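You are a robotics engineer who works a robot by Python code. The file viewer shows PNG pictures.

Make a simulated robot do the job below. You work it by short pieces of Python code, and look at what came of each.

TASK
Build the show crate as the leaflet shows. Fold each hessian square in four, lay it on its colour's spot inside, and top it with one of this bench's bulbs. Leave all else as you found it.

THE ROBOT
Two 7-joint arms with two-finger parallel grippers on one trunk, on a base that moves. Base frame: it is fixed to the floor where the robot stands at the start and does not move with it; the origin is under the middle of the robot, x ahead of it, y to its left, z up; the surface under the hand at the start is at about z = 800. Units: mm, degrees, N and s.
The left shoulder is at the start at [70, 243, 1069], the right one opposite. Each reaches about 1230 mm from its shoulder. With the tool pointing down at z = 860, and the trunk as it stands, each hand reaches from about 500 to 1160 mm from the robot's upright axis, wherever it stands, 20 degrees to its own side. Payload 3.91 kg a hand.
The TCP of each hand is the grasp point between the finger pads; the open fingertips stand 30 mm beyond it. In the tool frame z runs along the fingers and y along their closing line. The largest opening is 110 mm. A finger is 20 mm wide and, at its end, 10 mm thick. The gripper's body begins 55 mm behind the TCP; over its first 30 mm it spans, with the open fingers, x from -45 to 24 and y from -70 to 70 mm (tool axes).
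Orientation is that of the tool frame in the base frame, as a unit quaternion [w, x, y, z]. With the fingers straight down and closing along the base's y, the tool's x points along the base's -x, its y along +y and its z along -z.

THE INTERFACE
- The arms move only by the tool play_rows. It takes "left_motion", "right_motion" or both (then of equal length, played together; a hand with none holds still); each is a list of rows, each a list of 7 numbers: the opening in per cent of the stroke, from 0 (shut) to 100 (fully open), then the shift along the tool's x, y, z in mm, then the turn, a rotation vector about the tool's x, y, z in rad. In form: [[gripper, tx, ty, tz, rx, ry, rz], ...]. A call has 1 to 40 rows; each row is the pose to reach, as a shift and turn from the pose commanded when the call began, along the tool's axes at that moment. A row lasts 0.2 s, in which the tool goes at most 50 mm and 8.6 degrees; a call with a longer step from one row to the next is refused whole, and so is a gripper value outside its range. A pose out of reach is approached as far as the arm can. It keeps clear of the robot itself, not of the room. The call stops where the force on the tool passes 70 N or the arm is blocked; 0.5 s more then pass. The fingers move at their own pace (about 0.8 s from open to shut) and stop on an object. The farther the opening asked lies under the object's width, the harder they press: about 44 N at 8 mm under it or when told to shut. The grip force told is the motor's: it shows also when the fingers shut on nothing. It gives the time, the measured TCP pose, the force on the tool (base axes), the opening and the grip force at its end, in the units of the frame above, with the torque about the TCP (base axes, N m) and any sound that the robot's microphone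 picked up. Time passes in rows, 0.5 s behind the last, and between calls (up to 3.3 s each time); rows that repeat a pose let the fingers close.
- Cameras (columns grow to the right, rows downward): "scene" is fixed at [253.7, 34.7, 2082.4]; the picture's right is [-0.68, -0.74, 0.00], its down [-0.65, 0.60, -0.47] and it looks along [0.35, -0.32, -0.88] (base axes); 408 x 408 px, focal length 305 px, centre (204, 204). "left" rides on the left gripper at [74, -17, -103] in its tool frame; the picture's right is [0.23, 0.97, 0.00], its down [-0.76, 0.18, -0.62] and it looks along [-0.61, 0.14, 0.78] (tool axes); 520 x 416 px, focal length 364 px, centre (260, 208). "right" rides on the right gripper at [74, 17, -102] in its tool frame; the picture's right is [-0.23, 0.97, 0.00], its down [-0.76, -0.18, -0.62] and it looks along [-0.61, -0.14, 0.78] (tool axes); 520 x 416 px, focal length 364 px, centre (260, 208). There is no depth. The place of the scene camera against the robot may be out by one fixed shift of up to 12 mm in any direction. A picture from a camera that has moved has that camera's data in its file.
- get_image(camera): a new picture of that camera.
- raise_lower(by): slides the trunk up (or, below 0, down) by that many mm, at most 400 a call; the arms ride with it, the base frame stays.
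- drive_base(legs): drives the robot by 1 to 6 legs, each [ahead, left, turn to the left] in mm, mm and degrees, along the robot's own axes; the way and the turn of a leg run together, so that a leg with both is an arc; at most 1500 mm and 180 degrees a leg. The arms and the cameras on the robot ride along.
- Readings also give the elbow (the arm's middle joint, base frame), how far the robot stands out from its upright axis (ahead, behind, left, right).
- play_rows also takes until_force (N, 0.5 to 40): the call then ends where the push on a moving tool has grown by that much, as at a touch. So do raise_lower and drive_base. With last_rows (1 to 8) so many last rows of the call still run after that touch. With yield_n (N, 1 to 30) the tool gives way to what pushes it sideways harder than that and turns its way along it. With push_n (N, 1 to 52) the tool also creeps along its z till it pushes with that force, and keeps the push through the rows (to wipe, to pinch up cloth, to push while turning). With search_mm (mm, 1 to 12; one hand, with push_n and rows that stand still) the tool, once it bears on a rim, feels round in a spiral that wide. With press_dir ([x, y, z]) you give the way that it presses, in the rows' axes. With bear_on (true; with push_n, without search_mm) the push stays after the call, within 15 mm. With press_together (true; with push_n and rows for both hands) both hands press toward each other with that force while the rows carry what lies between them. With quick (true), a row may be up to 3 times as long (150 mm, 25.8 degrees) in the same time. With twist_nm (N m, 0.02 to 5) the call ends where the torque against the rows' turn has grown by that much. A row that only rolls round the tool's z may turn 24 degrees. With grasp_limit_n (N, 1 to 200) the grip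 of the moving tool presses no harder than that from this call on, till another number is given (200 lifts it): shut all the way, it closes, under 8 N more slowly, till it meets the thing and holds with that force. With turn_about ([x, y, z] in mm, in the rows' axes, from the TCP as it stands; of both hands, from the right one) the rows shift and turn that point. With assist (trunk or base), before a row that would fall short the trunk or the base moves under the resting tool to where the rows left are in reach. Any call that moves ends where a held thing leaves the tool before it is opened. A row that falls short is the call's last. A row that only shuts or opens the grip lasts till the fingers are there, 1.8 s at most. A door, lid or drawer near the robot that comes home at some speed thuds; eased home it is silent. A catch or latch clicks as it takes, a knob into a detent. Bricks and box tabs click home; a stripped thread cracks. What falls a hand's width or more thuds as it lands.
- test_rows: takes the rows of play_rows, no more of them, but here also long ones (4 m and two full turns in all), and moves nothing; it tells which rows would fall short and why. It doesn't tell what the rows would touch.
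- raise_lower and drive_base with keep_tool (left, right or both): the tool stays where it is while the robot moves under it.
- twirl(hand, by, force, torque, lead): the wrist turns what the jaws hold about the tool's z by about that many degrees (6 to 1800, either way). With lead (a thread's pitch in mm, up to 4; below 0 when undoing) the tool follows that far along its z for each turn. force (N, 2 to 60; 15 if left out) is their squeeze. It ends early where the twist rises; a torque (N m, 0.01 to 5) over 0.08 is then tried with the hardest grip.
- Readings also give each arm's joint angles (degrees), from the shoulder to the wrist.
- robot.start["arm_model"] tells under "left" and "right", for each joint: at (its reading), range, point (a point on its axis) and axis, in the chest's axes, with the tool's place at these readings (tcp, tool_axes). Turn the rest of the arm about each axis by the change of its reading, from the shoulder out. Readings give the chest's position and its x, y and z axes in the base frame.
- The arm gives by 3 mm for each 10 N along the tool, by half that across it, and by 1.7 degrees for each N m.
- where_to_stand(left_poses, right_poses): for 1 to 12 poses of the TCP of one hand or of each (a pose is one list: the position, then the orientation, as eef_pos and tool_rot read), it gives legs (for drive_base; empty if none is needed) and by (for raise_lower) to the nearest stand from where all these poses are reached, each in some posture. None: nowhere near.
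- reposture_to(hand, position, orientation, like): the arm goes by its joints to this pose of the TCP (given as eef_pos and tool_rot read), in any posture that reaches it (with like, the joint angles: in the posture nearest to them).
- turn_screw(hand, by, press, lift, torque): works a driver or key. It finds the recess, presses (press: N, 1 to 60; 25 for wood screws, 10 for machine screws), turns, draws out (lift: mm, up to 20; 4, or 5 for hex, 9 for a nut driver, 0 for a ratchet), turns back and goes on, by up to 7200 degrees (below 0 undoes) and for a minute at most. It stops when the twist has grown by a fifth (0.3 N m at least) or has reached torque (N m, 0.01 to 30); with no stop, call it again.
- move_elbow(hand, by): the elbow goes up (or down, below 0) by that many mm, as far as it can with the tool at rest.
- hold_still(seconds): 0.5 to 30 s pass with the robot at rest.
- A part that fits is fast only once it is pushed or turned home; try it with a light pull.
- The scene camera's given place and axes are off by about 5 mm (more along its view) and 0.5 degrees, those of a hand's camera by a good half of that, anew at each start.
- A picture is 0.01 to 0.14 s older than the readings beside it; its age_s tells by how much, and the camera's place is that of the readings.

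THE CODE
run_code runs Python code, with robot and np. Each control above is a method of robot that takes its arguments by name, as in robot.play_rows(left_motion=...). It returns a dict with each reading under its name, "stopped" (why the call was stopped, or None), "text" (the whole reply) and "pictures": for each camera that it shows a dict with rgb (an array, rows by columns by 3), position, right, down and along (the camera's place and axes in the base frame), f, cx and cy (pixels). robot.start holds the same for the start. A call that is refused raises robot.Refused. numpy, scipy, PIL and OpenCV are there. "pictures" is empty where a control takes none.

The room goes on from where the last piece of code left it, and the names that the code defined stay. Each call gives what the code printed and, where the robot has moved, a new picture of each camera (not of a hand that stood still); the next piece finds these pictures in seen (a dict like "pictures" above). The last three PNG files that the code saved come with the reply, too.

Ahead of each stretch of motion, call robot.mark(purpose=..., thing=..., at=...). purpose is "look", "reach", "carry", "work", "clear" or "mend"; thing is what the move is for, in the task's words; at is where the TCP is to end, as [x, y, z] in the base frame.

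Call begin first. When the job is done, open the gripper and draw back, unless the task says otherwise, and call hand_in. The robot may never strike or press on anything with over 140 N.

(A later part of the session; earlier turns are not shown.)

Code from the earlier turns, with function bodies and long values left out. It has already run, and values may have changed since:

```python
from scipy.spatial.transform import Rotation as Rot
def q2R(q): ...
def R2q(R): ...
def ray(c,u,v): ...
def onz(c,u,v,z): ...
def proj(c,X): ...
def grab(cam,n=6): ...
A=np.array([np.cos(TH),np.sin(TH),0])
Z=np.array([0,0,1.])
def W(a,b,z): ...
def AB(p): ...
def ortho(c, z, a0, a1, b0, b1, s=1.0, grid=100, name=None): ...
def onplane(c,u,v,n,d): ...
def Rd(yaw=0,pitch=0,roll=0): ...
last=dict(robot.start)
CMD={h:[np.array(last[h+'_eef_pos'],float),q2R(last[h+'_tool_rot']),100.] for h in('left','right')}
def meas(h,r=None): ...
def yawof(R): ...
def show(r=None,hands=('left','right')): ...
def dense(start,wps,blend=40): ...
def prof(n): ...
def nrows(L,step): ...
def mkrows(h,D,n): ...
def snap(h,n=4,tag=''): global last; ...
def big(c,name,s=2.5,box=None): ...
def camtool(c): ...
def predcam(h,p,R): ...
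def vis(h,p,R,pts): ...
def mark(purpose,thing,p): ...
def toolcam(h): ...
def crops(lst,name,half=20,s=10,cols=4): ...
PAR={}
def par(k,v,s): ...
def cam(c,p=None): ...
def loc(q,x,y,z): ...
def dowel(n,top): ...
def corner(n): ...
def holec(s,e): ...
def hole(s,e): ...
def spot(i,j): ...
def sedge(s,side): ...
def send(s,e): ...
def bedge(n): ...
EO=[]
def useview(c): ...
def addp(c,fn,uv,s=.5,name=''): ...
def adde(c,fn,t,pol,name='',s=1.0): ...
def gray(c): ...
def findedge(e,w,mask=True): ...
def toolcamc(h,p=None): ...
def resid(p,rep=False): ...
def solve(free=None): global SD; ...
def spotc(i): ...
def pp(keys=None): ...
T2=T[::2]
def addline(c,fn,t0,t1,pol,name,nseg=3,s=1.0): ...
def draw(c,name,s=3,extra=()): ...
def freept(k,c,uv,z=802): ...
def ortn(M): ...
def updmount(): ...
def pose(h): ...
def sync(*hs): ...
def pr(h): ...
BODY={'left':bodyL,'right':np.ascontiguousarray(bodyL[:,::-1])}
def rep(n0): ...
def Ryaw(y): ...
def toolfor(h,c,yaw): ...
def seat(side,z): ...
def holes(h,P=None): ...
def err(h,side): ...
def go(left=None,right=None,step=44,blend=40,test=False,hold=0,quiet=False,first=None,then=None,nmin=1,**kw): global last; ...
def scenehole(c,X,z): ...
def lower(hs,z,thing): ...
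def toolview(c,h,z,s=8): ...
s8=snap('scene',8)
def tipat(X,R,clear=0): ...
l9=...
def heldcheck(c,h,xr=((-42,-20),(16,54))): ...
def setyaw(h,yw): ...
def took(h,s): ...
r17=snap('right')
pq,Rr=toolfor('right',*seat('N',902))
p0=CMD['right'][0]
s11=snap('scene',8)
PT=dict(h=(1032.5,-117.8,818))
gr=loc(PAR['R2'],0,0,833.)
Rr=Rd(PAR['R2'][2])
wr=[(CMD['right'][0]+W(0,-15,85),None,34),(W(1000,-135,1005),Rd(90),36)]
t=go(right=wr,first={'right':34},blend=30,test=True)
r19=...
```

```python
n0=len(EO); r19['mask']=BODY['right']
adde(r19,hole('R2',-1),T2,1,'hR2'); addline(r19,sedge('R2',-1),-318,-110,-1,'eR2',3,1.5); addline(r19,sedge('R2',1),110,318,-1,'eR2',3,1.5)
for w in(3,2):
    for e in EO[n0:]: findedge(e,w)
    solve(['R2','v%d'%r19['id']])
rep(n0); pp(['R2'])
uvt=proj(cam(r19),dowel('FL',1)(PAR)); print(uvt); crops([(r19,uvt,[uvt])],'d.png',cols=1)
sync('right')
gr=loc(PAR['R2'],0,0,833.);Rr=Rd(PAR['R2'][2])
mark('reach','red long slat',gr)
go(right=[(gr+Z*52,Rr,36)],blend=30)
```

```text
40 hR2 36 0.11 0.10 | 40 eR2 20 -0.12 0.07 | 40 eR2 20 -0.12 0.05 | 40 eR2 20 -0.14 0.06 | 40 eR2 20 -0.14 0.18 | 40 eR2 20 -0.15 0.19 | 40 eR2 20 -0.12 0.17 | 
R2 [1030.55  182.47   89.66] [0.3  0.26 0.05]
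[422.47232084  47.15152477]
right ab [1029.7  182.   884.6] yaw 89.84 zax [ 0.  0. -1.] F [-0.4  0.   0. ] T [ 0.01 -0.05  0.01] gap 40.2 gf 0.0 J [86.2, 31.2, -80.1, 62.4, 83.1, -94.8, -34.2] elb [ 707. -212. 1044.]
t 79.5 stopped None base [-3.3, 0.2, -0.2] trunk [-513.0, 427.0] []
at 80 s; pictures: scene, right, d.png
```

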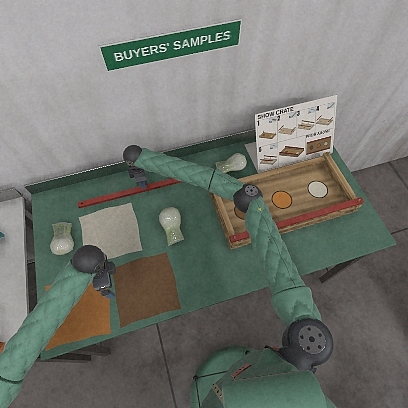

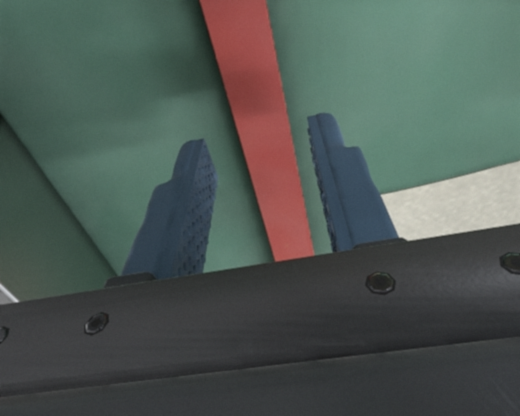

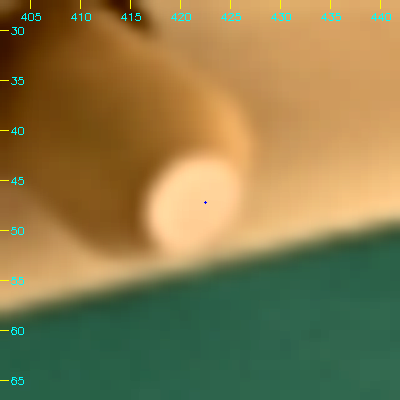

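```python
sync('right')
go(right=[(gr,Rr,36)],step=25,then={'right':0},hold=1)
took('right','R2'); r20=snap('right'); setyaw('right',heldcheck(r20,'right')); sync('right')
pq,Rr=toolfor('right',*seat('F',902)); p0=CMD['right'][0]
wr=[(p0+Z*130,None,0),(W(925,0,966),Rr,0),(pq+Z*28,Rr,0),(pq,Rr,0)]
t=go(right=wr,step=40,blend=22,test=True)
if 'every row' in t['text']:
    mark('carry','red long slat',pq)
    go(right=wr,step=40,blend=22)
    r21=snap('right'); setyaw('right',heldcheck(r21,'right')); err('right','F'); s12=snap('scene',8)
    for X in holes('right'): print(AB(X).round(1),scenehole(s12,X+Z*18,X[2]+18).round(1))
    ortho(cam(s12),920,800,1000,-850,0,2.0,name='o.png');
```

```text
right ab [1031.3  182.5  833.2] yaw 89.84 zax [ 0.  0. -1.] F [0.1 0.4 0.6] T [-0.06 -0.07 -0.02] gap 25.4 gf 43.6 J [83.0, 30.9, -80.1, 61.7, 81.4, -92.1, -34.7] elb [ 705. -211. 1017.]
t 81.3 stopped None base [-3.3, 0.2, -0.2] trunk [-513.0, 427.0] []
right R2 in tool [ 0.07  0.7  33.65] yaw 0.12
right edge y -12.97 yaw 0.15 n 20/28 sd 0.04
22 rows: every row is in reach
right ab [ 908.8 -432.6  936.3] yaw 90.25 zax [-0.001 -0.002 -1.   ] F [-0.2 -0.1 -1.8] T [ 0.02 -0.02  0.  ] gap 25.4 gf 44.3 J [82.0, 86.9, -74.6, 92.3, 89.6, -97.1, -60.1] elb [ 453. -650. 1070.]
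t 86.9 stopped None base [-3.3, 0.2, -0.2] trunk [-513.0, 427.0] []
right edge y -12.92 yaw 0.22 n 20/29 sd 0.04
right hole-tip {'FR': [-2.1, 0.8, 10.9], 'FL': [-2.2, 0.8, 10.1]}
[ 909.3 -732.7  903.1] [ 909.7 -733.9  921.1]
[ 908.1 -132.7  902.2] [ 908.4 -132.   920.2]
at 87 s; pictures: scene, right, o.png
```

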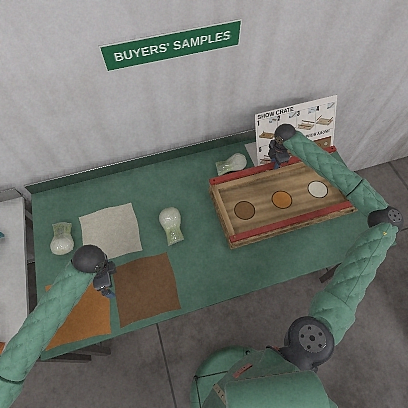

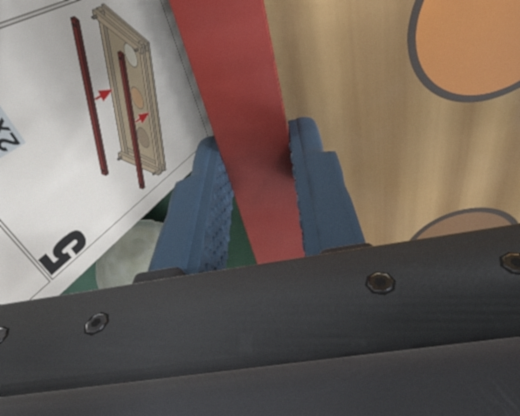

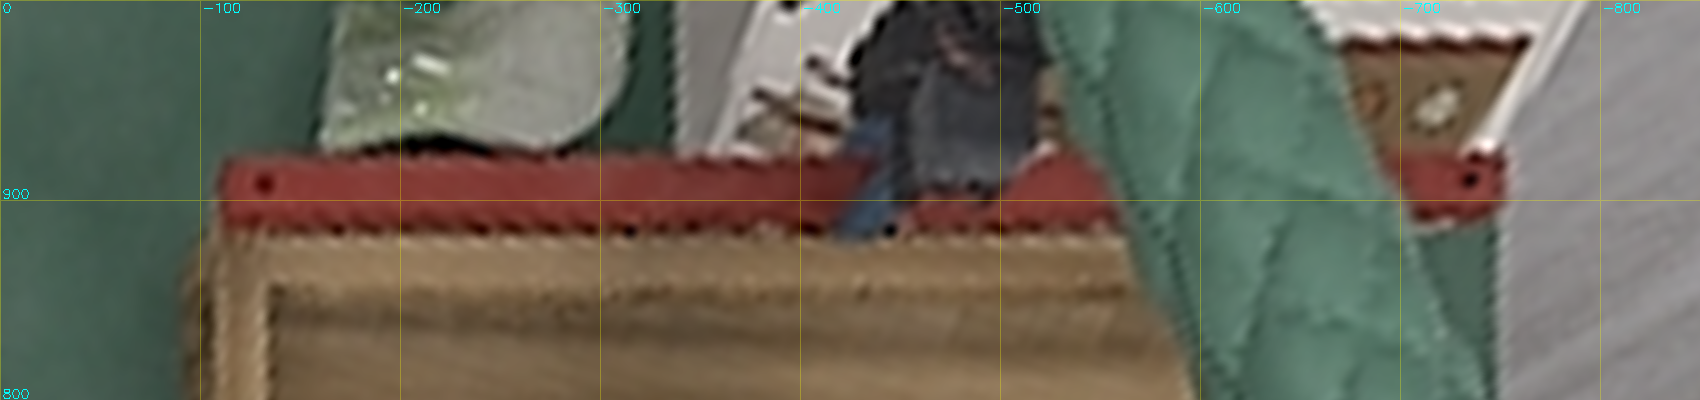

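```python
lower({'right':'F'},865.3,'red long slat')
s13=snap('scene',8); ortho(cam(s13),884,560,1000,-850,0,2.0,name='o.png');
ortho(cam(l9),801,400,760,120,440,3.5,grid=20,name='p.png');
ortho(cam(s8),801,400,1020,100,720,2,grid=50,name='q.png');
```

```text
right ab [ 911.4 -433.2  898.9] yaw 90.25 zax [ 0.  0. -1.] F [ 0.1 -0.3 -0.8] T [ 0.26  0.01 -0.03] gap 25.4 gf 43.9 J [79.2, 87.0, -75.6, 92.1, 89.3, -93.2, -60.2] elb [ 452. -651. 1066.]
t 88.8 stopped None base [-3.3, 0.2, -0.2] trunk [-513.0, 427.0] []
right hole-tip {'FR': [0.1, 0.2, -26.8], 'FL': [0.8, 0.2, -26.9]}
at 89 s; pictures: scene, right, o.png, p.png, q.png
```

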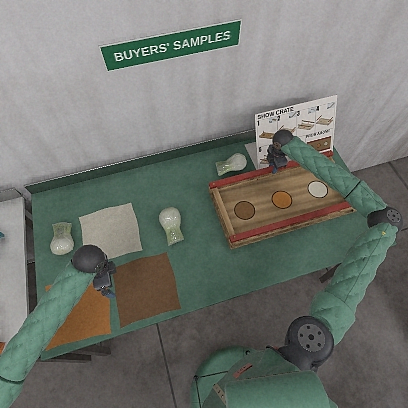

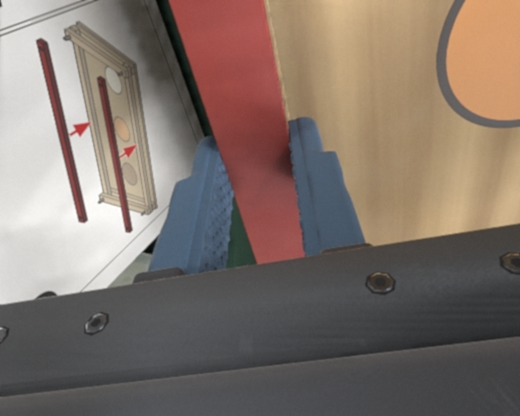

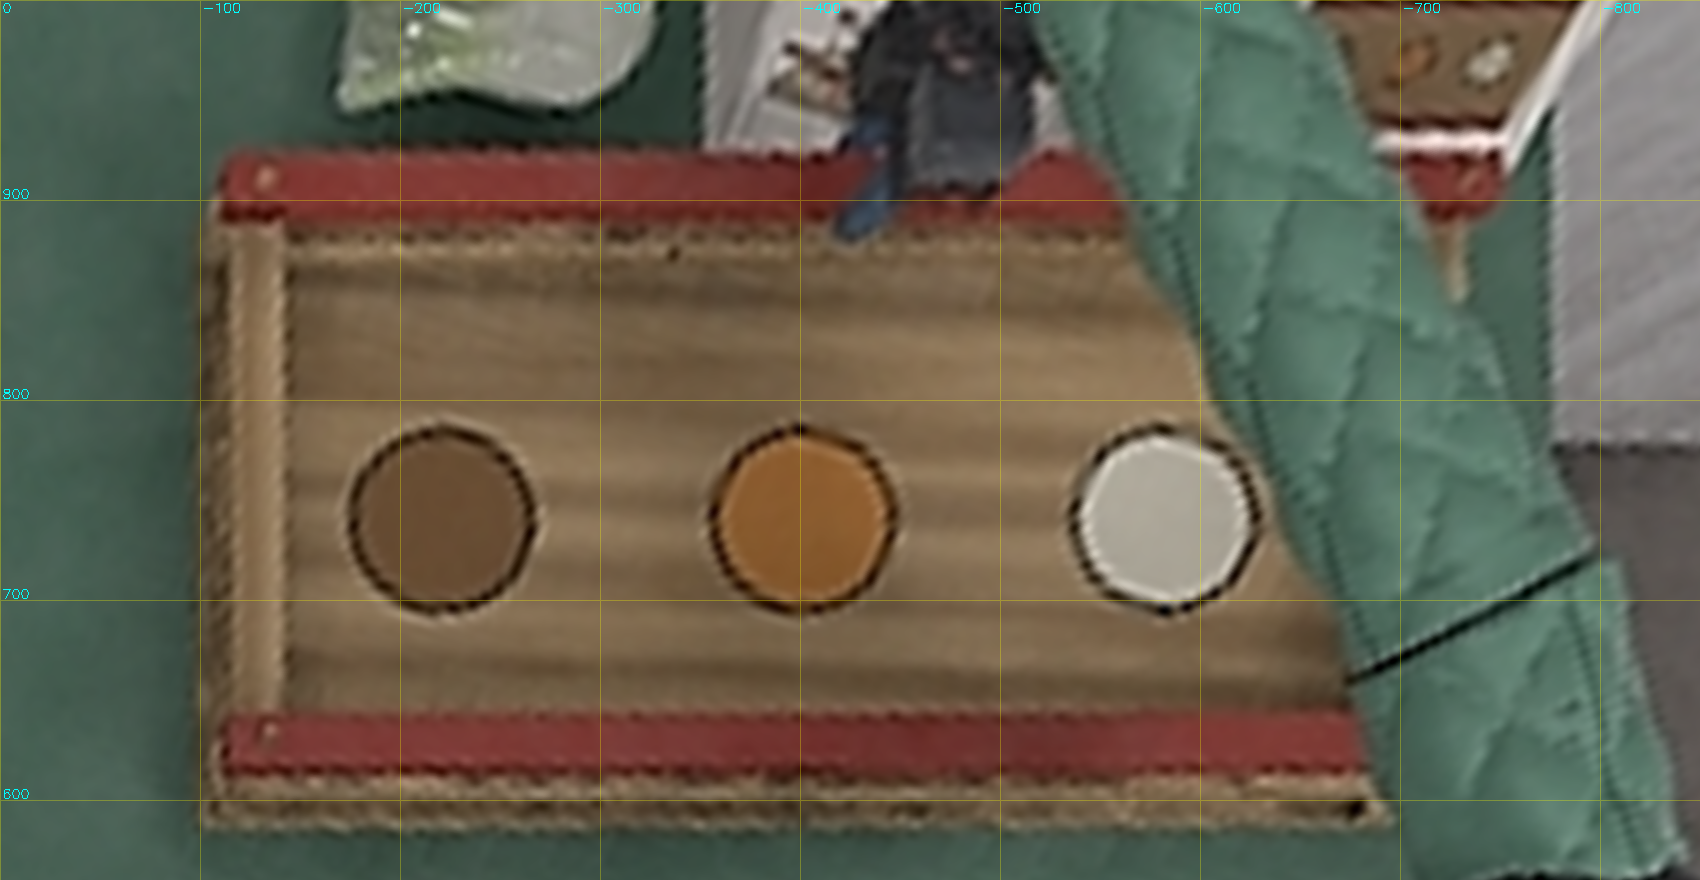

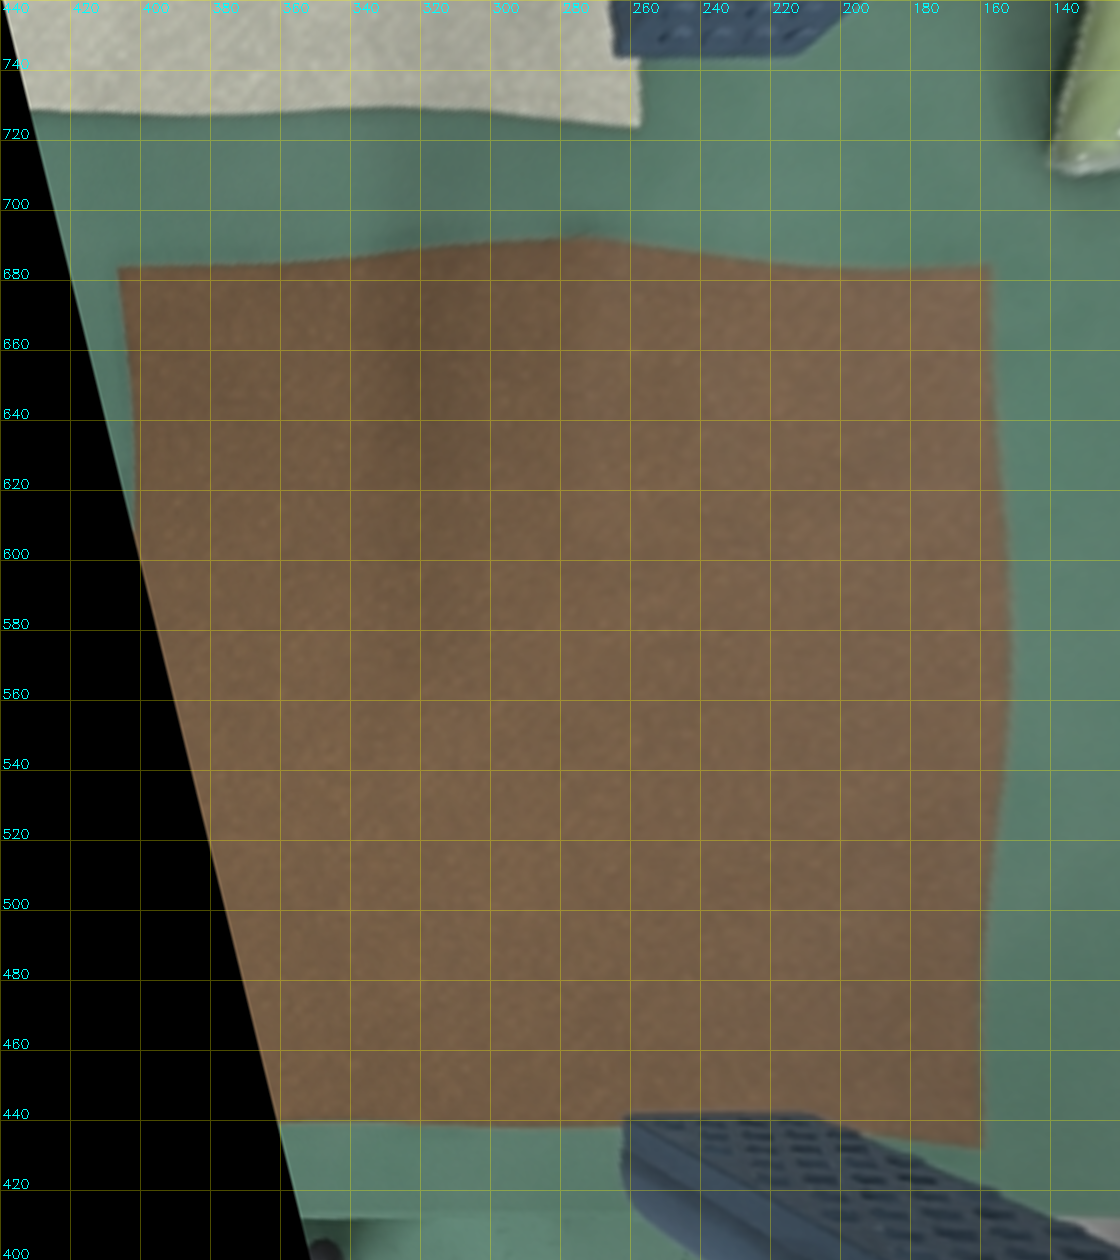

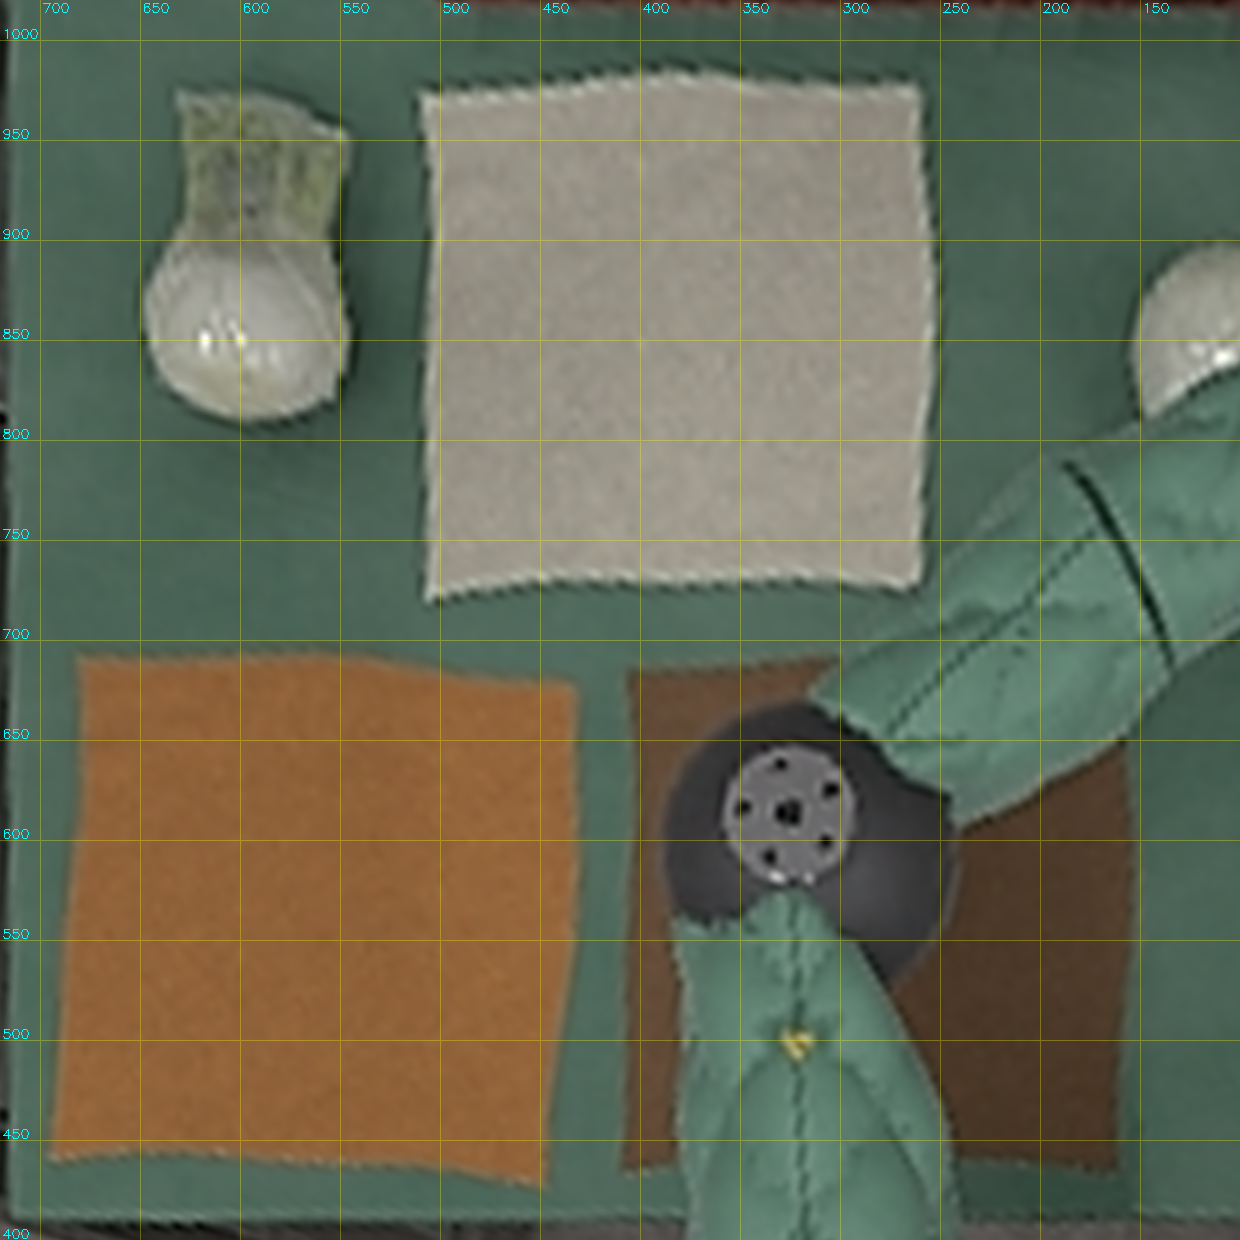

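```python
sync()
ca,cb=560.5,281.5
OP=50  # per cent
pr_=W(ca,cb-80,836); pl_=W(ca,cb+80,836)
wr=[(CMD['right'][0]+Z*80,None,34),(W(650,-60,975),Rd(90),OP),(pr_+Z*60,Rd(90),OP),(pr_,Rd(90),OP)]
wl=[(pl_+Z*60,Rd(-90),OP),(pl_,Rd(-90),OP)]
t=go(left=wl,right=wr,first={'right':34},blend=30,test=True)
if 'every row' in t['text']:
    mark('reach','brown hessian square',pr_)
    go(left=wl,right=wr,first={'right':34},blend=30)
    pr('left');pr('right')
    s14=snap('scene',8); ortho(cam(s14),884,560,1000,-850,0,2.0,name='o.png');
```

```text
22 rows: every row is in reach
left ab [560.2 361.1 836.6] yaw -90.00 zax [-0.004  0.    -1.   ] F [-0.2 -0.1 -0.1] T [-0.   -0.02  0.  ] gap 55.8 gf 0.0 J [86.2, 40.8, -89.6, 117.8, 86.2, -89.6, -38.0] elb [ 215.  727. 1040.]
right ab [562.3 201.7 834.6] yaw 90.00 zax [ 0.003  0.001 -1.   ] F [-0.2 -0.1  0. ] T [ 0.02 -0.04  0.  ] gap 55.4 gf 0.0 J [81.1, 38.4, -84.8, 124.8, 83.4, -93.8, 20.9] elb [ 696. -281. 1002.]
t 94.8 stopped None base [-3.3, 0.2, -0.2] trunk [-513.0, 427.0] []
left [560.19 361.08 836.6 ] yaw -89.99 z [-0.2  -0.08]
right [562.32 201.75 834.6 ] yaw 90.01 z [ 0.09 -0.05]
at 95 s; pictures: scene, right, left, o.png
```

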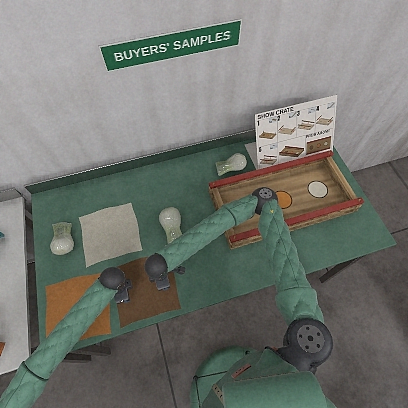

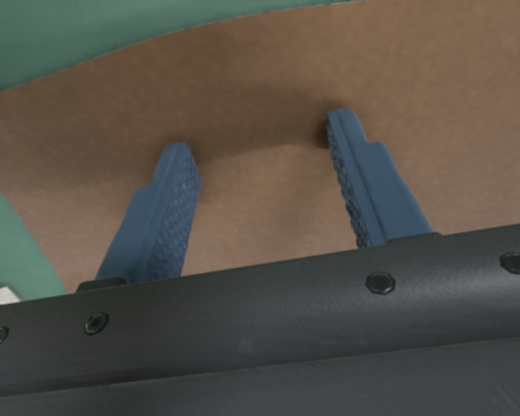

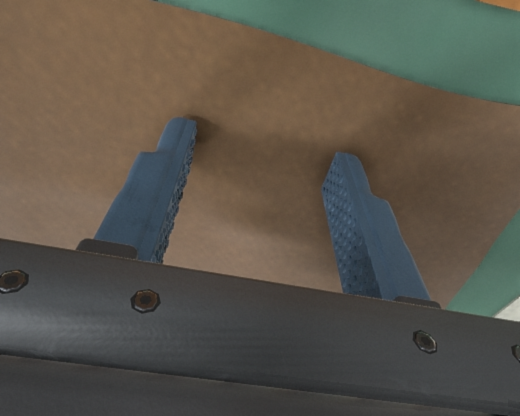

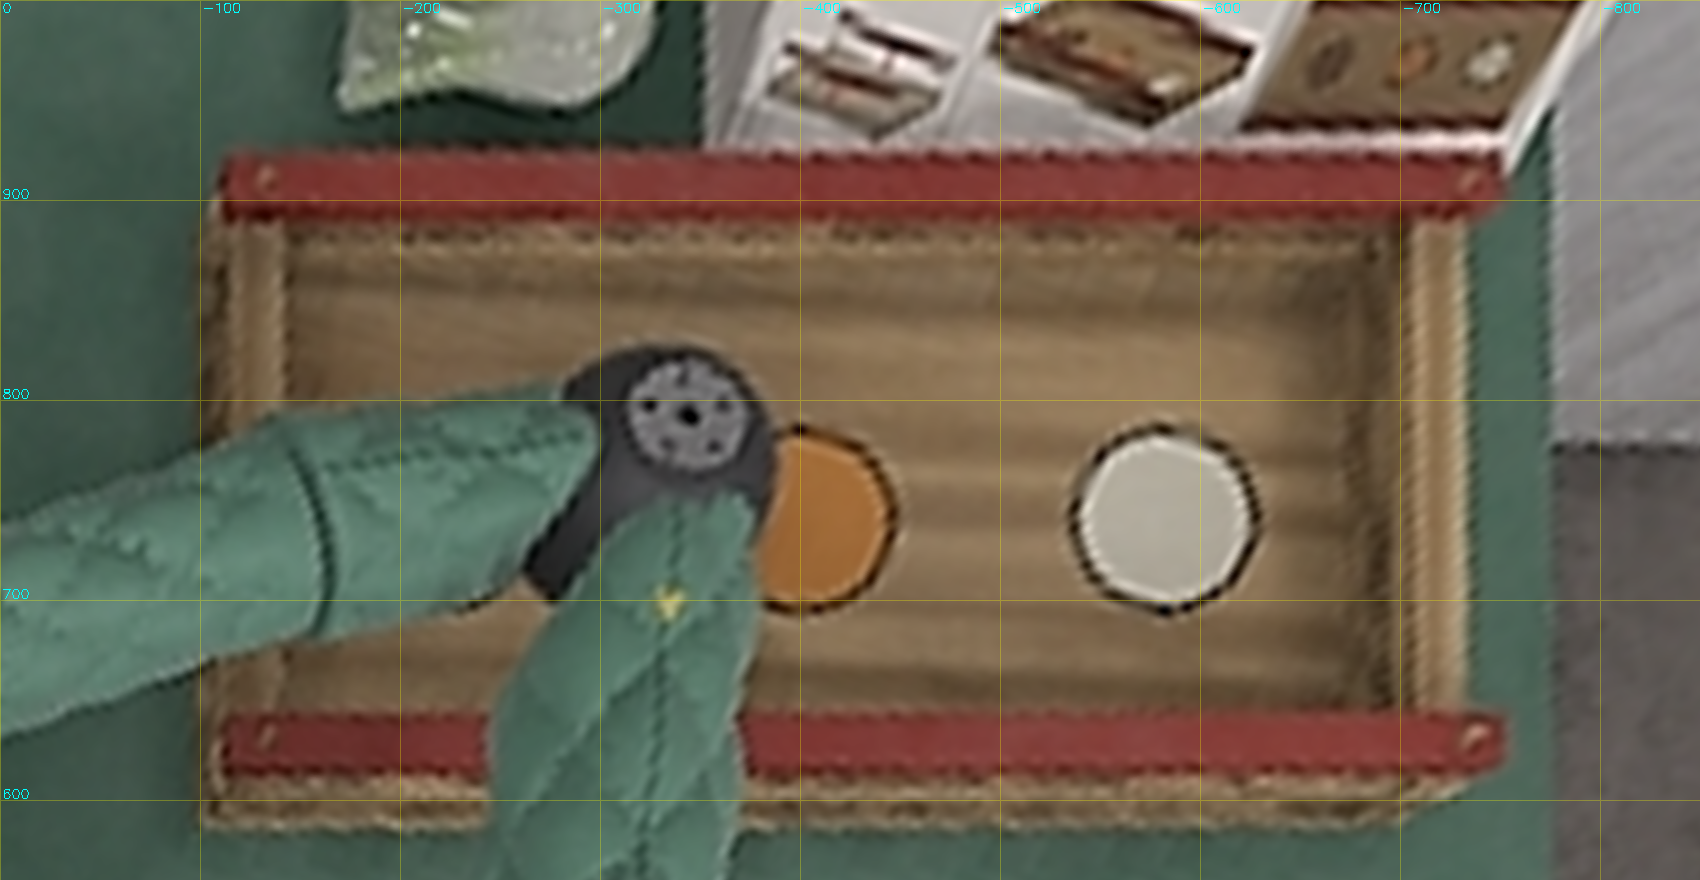

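```python
def pinch(hs,op,n=7,pre=5,stepp=4.5,target=None):
    global last
    args={}
    for h in hs:
        d=np.zeros(3)
        if target and h in target:
            p,R=pose(h); d=R.T@(target[h]-p); d[2]=0
        gs=[op]*pre+list(np.linspace(op,0,int(round(op/stepp))+1)[1:])+[0]
        args[h+'_motion']=[[float(g),float(d[0]),float(d[1]),0,0,0,0] for g in gs]
    r=robot.play_rows(**args,push_n=n); last=r
    for h in hs: CMD[h][2]=0
    sync(*hs); show(r,hs); return r
mark('reach','brown hessian square',pr_-Z*5)
r=pinch(('left','right'),OP,target={'left':pl_,'right':pr_})
print(r['text'][:1500])
l10=snap('left');r22=snap('right'); s15=snap('scene',8); ortho(cam(s15),801,400,760,60,500,2.5,grid=50,name='o.png');
```

```text
left ab [560.9 360.8 831.5] yaw -90.00 zax [-0.001 -0.002 -1.   ] F [0.8 0.  6.3] T [ 0.05  0.01 -0.01] gap 2.7 gf 43.8 J [85.7, 40.8, -89.6, 117.6, 85.6, -89.2, -38.1] elb [ 215.  727. 1036.]
right ab [560.6 201.8 831.6] yaw 90.00 zax [ 0.003  0.001 -1.   ] F [0.5 0.1 6.6] T [-0.03 -0.04 -0.01] gap 2.7 gf 44.4 J [80.7, 38.3, -84.8, 124.8, 83.1, -93.6, 21.0] elb [ 696. -281. 1000.]
t 98.5 stopped None base [-3.3, 0.2, -0.2] trunk [-513.0, 427.0] []
time_s: 98.5
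left_eef_pos: [660.8, 90.0, 831.5]
left_tool_rot: [0.0, 0.843, 0.537, -0.001]
left_wrist_force: [0.7, -0.3, 6.3]
left_mean force: [0.12, 0.22, 6.55]
left_wrist_torque: [0.05, -0.01, -0.01]
left_finger_gap: 2.7
left_grasp_force: 43.8
left_joint angles: [85.7, 40.8, -89.6, 117.6, 85.6, -89.2, -38.1]
left_elbow: [502.0, 568.0, 1036.0]
right_eef_pos: [593.4, -54.0, 831.6]
right_tool_rot: [0.001, -0.537, 0.843, -0.001]
right_wrist_force: [0.5, -0.1, 6.6]
right_mean force: [0.56, -0.03, 6.93]
right_wrist_torque: [-0.04, -0.02, -0.01]
right_finger_gap: 2.7
right_grasp_force: 44.4
right_joint angles: [80.7, 38.3, -84.8, 124.8, 83.1, -93.6, 21.0]
right_elbow: [512.0, -549.0, 1000.0]
left joints allow a turn about the tool's z of: [130.0, -210.0]
right joints allow a turn about the tool's z of: [150.0, -190.0]
trunk travel left (down, up): [-513.0, 427.0]
robot x, y, heading: [-3.3, 0.2, -0.2]
stands out: [720.0, 270.0, 650.0, 630.0]
chest position: [9.5, 0.2, 1067.6]
chest axes: [[1.0, 0.0002, -0.0089], [-0.0002, 1.0, -0.0001], [0.0089, 0.0001, 1.0]]
at 99 s; pictures: scene, right, left, o.png
```

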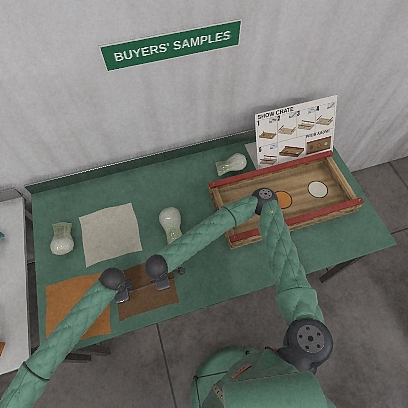

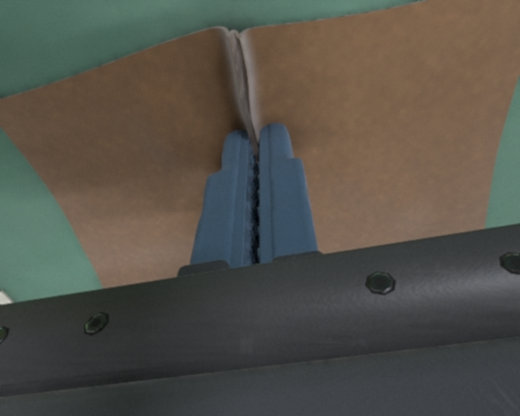

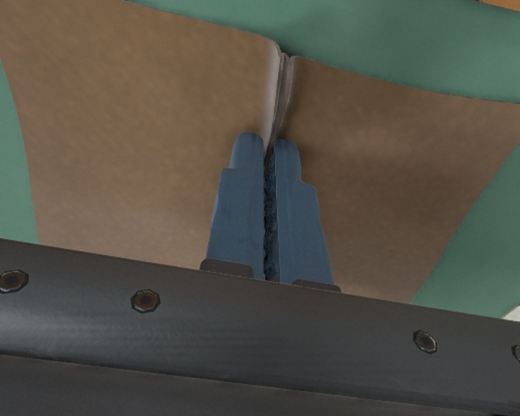

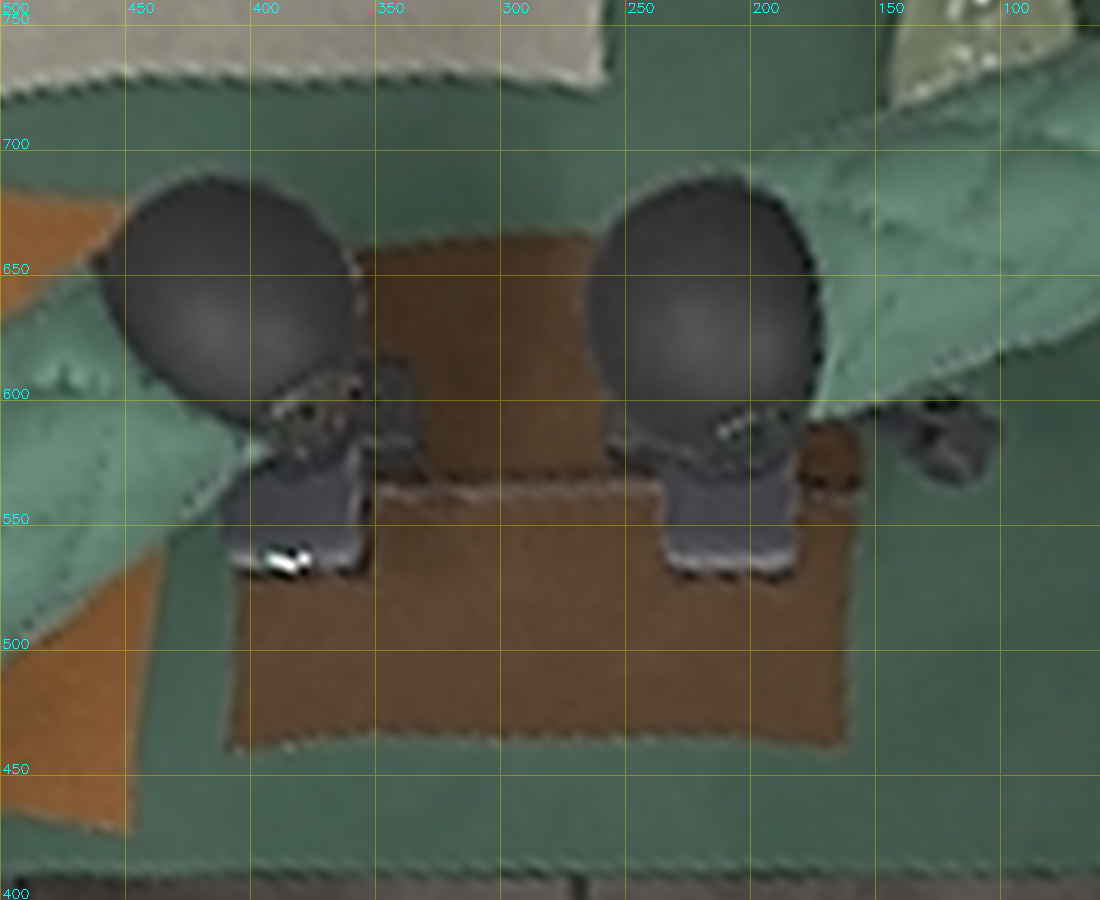

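```python
big(r22,'r.png',7,(180,0,320,180)); big(l10,'l.png',7,(210,10,350,190))
```

```text
at 99 s; pictures: r.png, l.png
```

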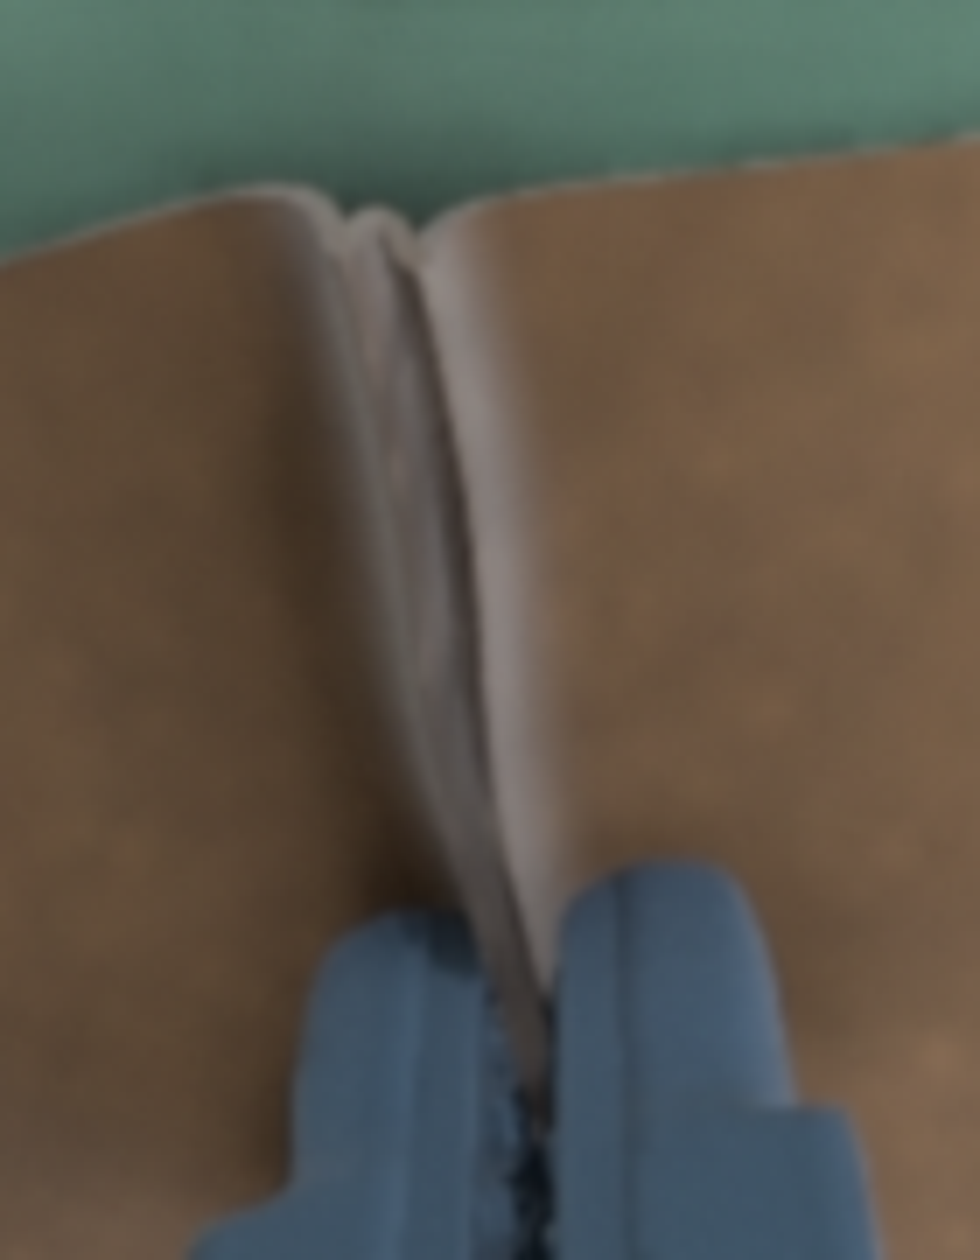

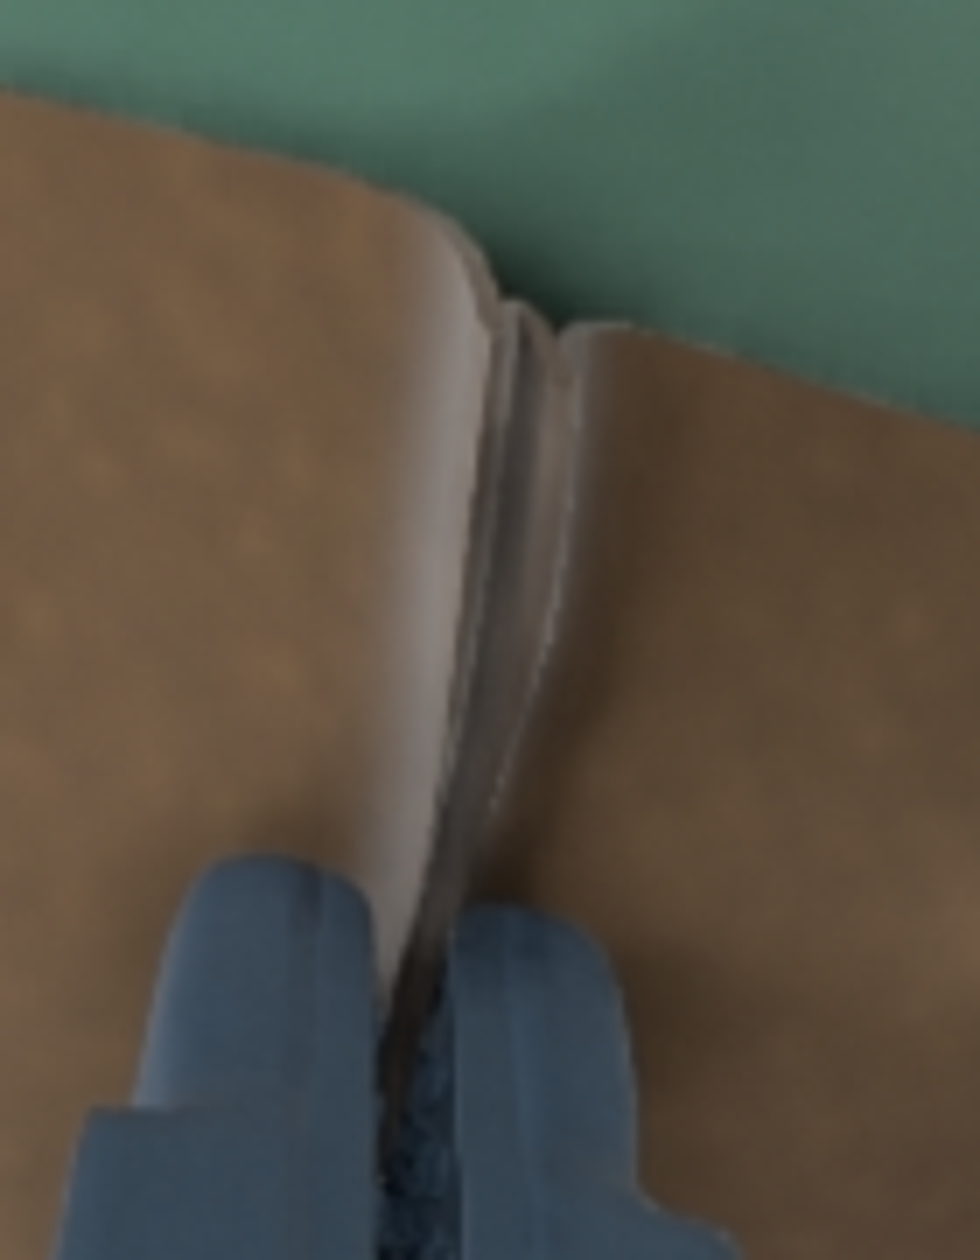

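```python
def lean(R,d,deg):
    "lean the hand toward direction d (the fingers trail)"
    return Rot.from_rotvec(np.cross(Z,d)*np.radians(deg)).as_matrix()@R
def tipw(X,R,g=0): return (X-R@np.array([0,0,30.]),R,g)
bb={'left':cb+80,'right':cb-80}; R0={'left':Rd(-90),'right':Rd(90)}
w={h:[tipw(W(558,bb[h],850),R0[h]),tipw(W(535,bb[h],908),R0[h])] for h in bb}
mark('work','fold brown hessian square',w['right'][-1][0])
go(**w,step=18,blend=15)
l11=snap('left');r23=snap('right'); s16=snap('scene',8); big(s16,'s.png',8,(90,230,200,330))
```

```text
left ab [534.7 361.8 935.8] yaw -90.42 zax [ 0.001  0.002 -1.   ] F [ 0.4 -2.1  0.1] T [-0.05  0.06 -0.01] gap 2.7 gf 43.5 J [91.9, 42.6, -84.7, 121.1, 93.9, -94.8, -36.8] elb [ 201.  736. 1087.]
right ab [534.3 201.6 935.9] yaw 90.00 zax [ 0.001  0.002 -1.   ] F [-0.   2.4 -0.3] T [ 0.   -0.01 -0.01] gap 2.7 gf 44.2 J [87.2, 36.8, -79.2, 127.1, 93.2, -98.6, 25.3] elb [ 703. -265. 1055.]
t 100.9 stopped None base [-3.3, 0.2, -0.2] trunk [-513.0, 427.0] []
at 103 s; pictures: scene, right, left, s.png
```

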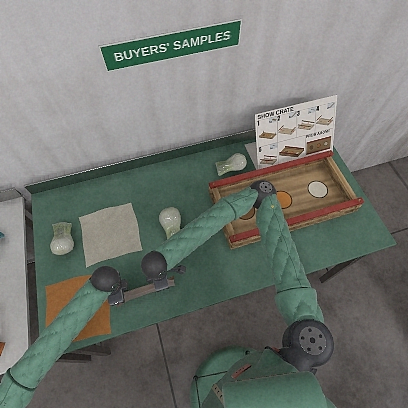

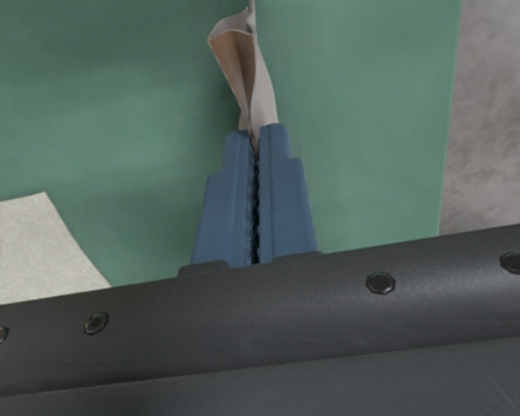

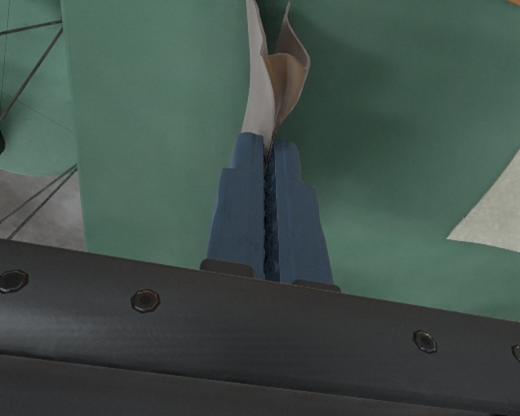

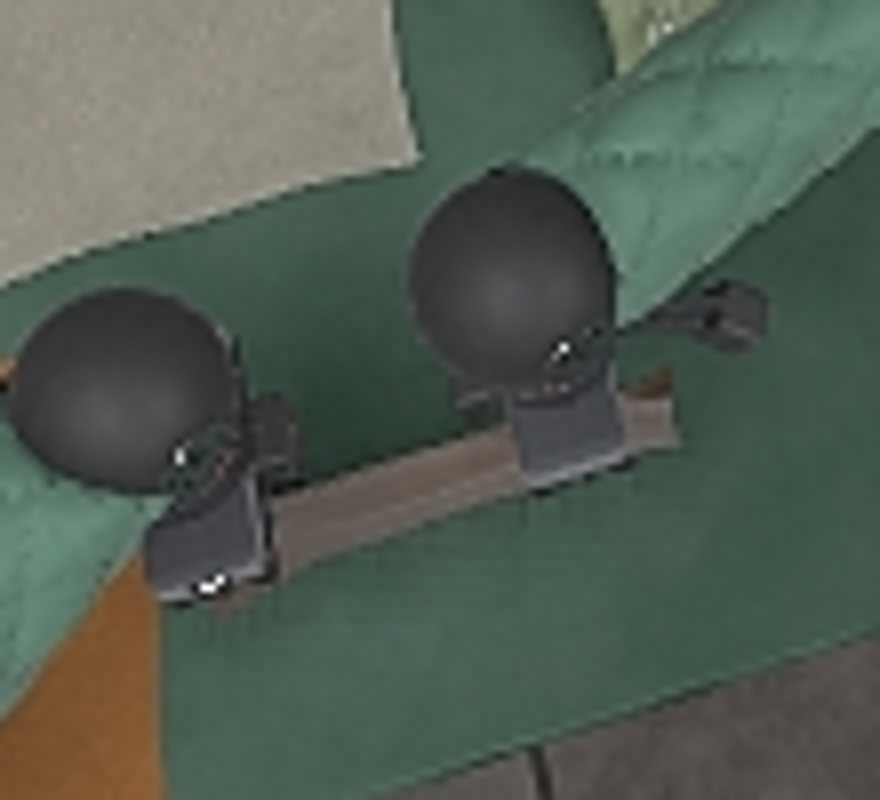

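```python
bb={'left':cb+79.5,'right':cb-79.5}
path=[(570,893,8),(620,858,19),(662,813,30)]
w={h:[tipw(W(a,bb[h],z),lean(R0[h],A,dg)) for a,z,dg in path] for h in bb}
t=go(**w,step=18,blend=20,test=True)
if 'every row' in t['text']:
    mark('work','fold brown hessian square',w['right'][-1][0])
    go(**w,step=18,blend=20)
    l12=snap('left');r24=snap('right'); s17=snap('scene',8); ortho(cam(s17),801,400,760,60,500,2.5,grid=50,name='o.png');
```

```text
12 rows: every row is in reach
left ab [677.1 360.9 835.9] yaw -90.18 zax [-0.497  0.009 -0.868] F [-0.1 -0.3  0.4] T [-0.02 -0.09  0.02] gap 2.7 gf 44.1 J [94.8, 22.9, -103.1, 86.5, 112.5, -102.7, -52.4] elb [ 349.  625. 1102.]
right ab [676.6 201.8 835.9] yaw 89.76 zax [-0.495  0.005 -0.869] F [-1.4  1.9  0.1] T [-0.19 -0.22  0.12] gap 2.7 gf 43.7 J [75.8, 39.6, -77.3, 102.2, 109.3, -96.5, -0.7] elb [ 688. -296.  968.]
t 106.0 stopped None base [-3.3, 0.2, -0.2] trunk [-513.0, 427.0] []
at 106 s; pictures: scene, right, left, o.png
```

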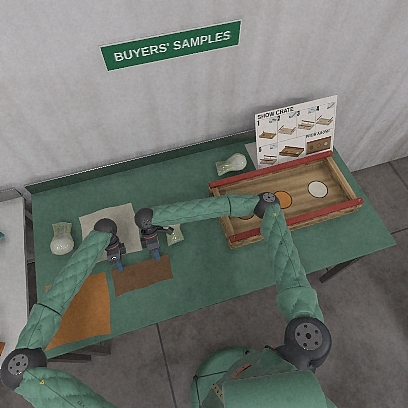

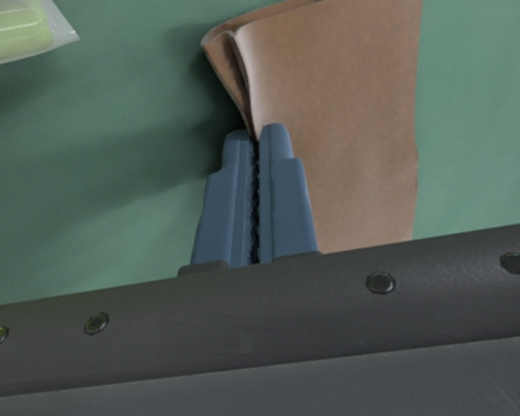

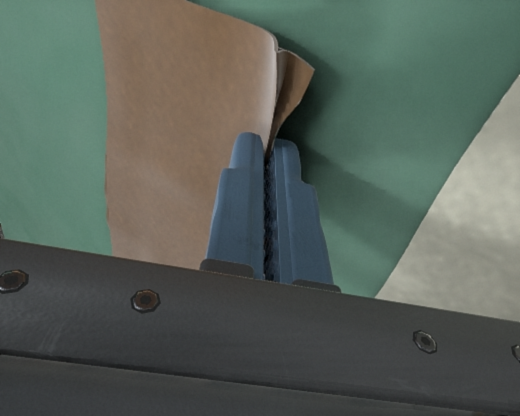

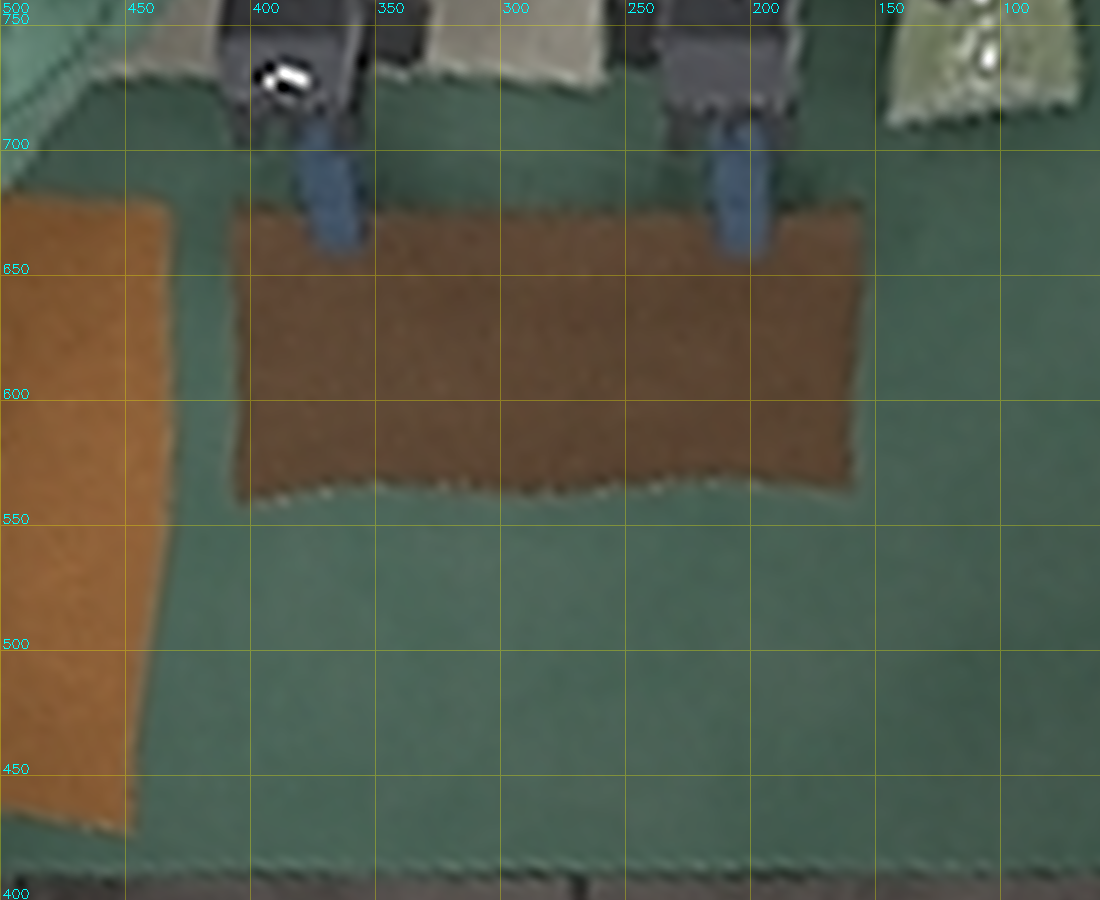

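```python
sync()
def back(h,d): return CMD[h][0]-CMD[h][1][:,2]*d
wl=[(back('left',45)+A*14,None,20),(W(640,470,960),Rd(-90,15),30),(W(590,580,975),Rd(-90,25),30)]
wr=[(back('right',45)+A*14,None,20),(W(660,240,960),Rd(50),30),(W(605,281,960),Rd(0),30)]
t=go(left=wl,right=wr,first={'left':14,'right':14},blend=25,step=40,test=True)
if 'every row' in t['text']:
    mark('clear','brown hessian square',wr[-1][0])
    go(left=wl,right=wr,first={'left':14,'right':14},blend=25,step=40)
    l13=snap('left');r25=snap('right'); s18=snap('scene',8); ortho(cam(s18),801,400,1000,-800,720,1.1,grid=50,name='o.png');
    big(l13,'l.png',2.5);big(r25,'r.png',2.5)
```

```text
18 rows: every row is in reach
left ab [590.6 579.8 975.8] yaw -89.86 zax [-0.005 -0.424 -0.906] F [ 0.1  0.  -0.3] T [-0.01  0.02 -0.02] gap 32.8 gf 0.1 J [95.4, 54.0, -88.2, 96.9, 117.3, -87.7, -71.1] elb [  99.  772. 1105.]
right ab [605.5 280.5 960.9] yaw 0.04 zax [-0.001 -0.006 -1.   ] F [ 0.   0.2 -0.2] T [-0.03 -0.    0.  ] gap 31.6 gf 0.0 J [92.5, 30.9, -83.2, 112.7, 94.7, -96.8, 107.1] elb [ 707. -209. 1097.]
t 111.2 stopped None base [-3.3, 0.2, -0.2] trunk [-513.0, 427.0] []
at 111 s; pictures: scene, right, left, o.png, l.png, r.png
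```

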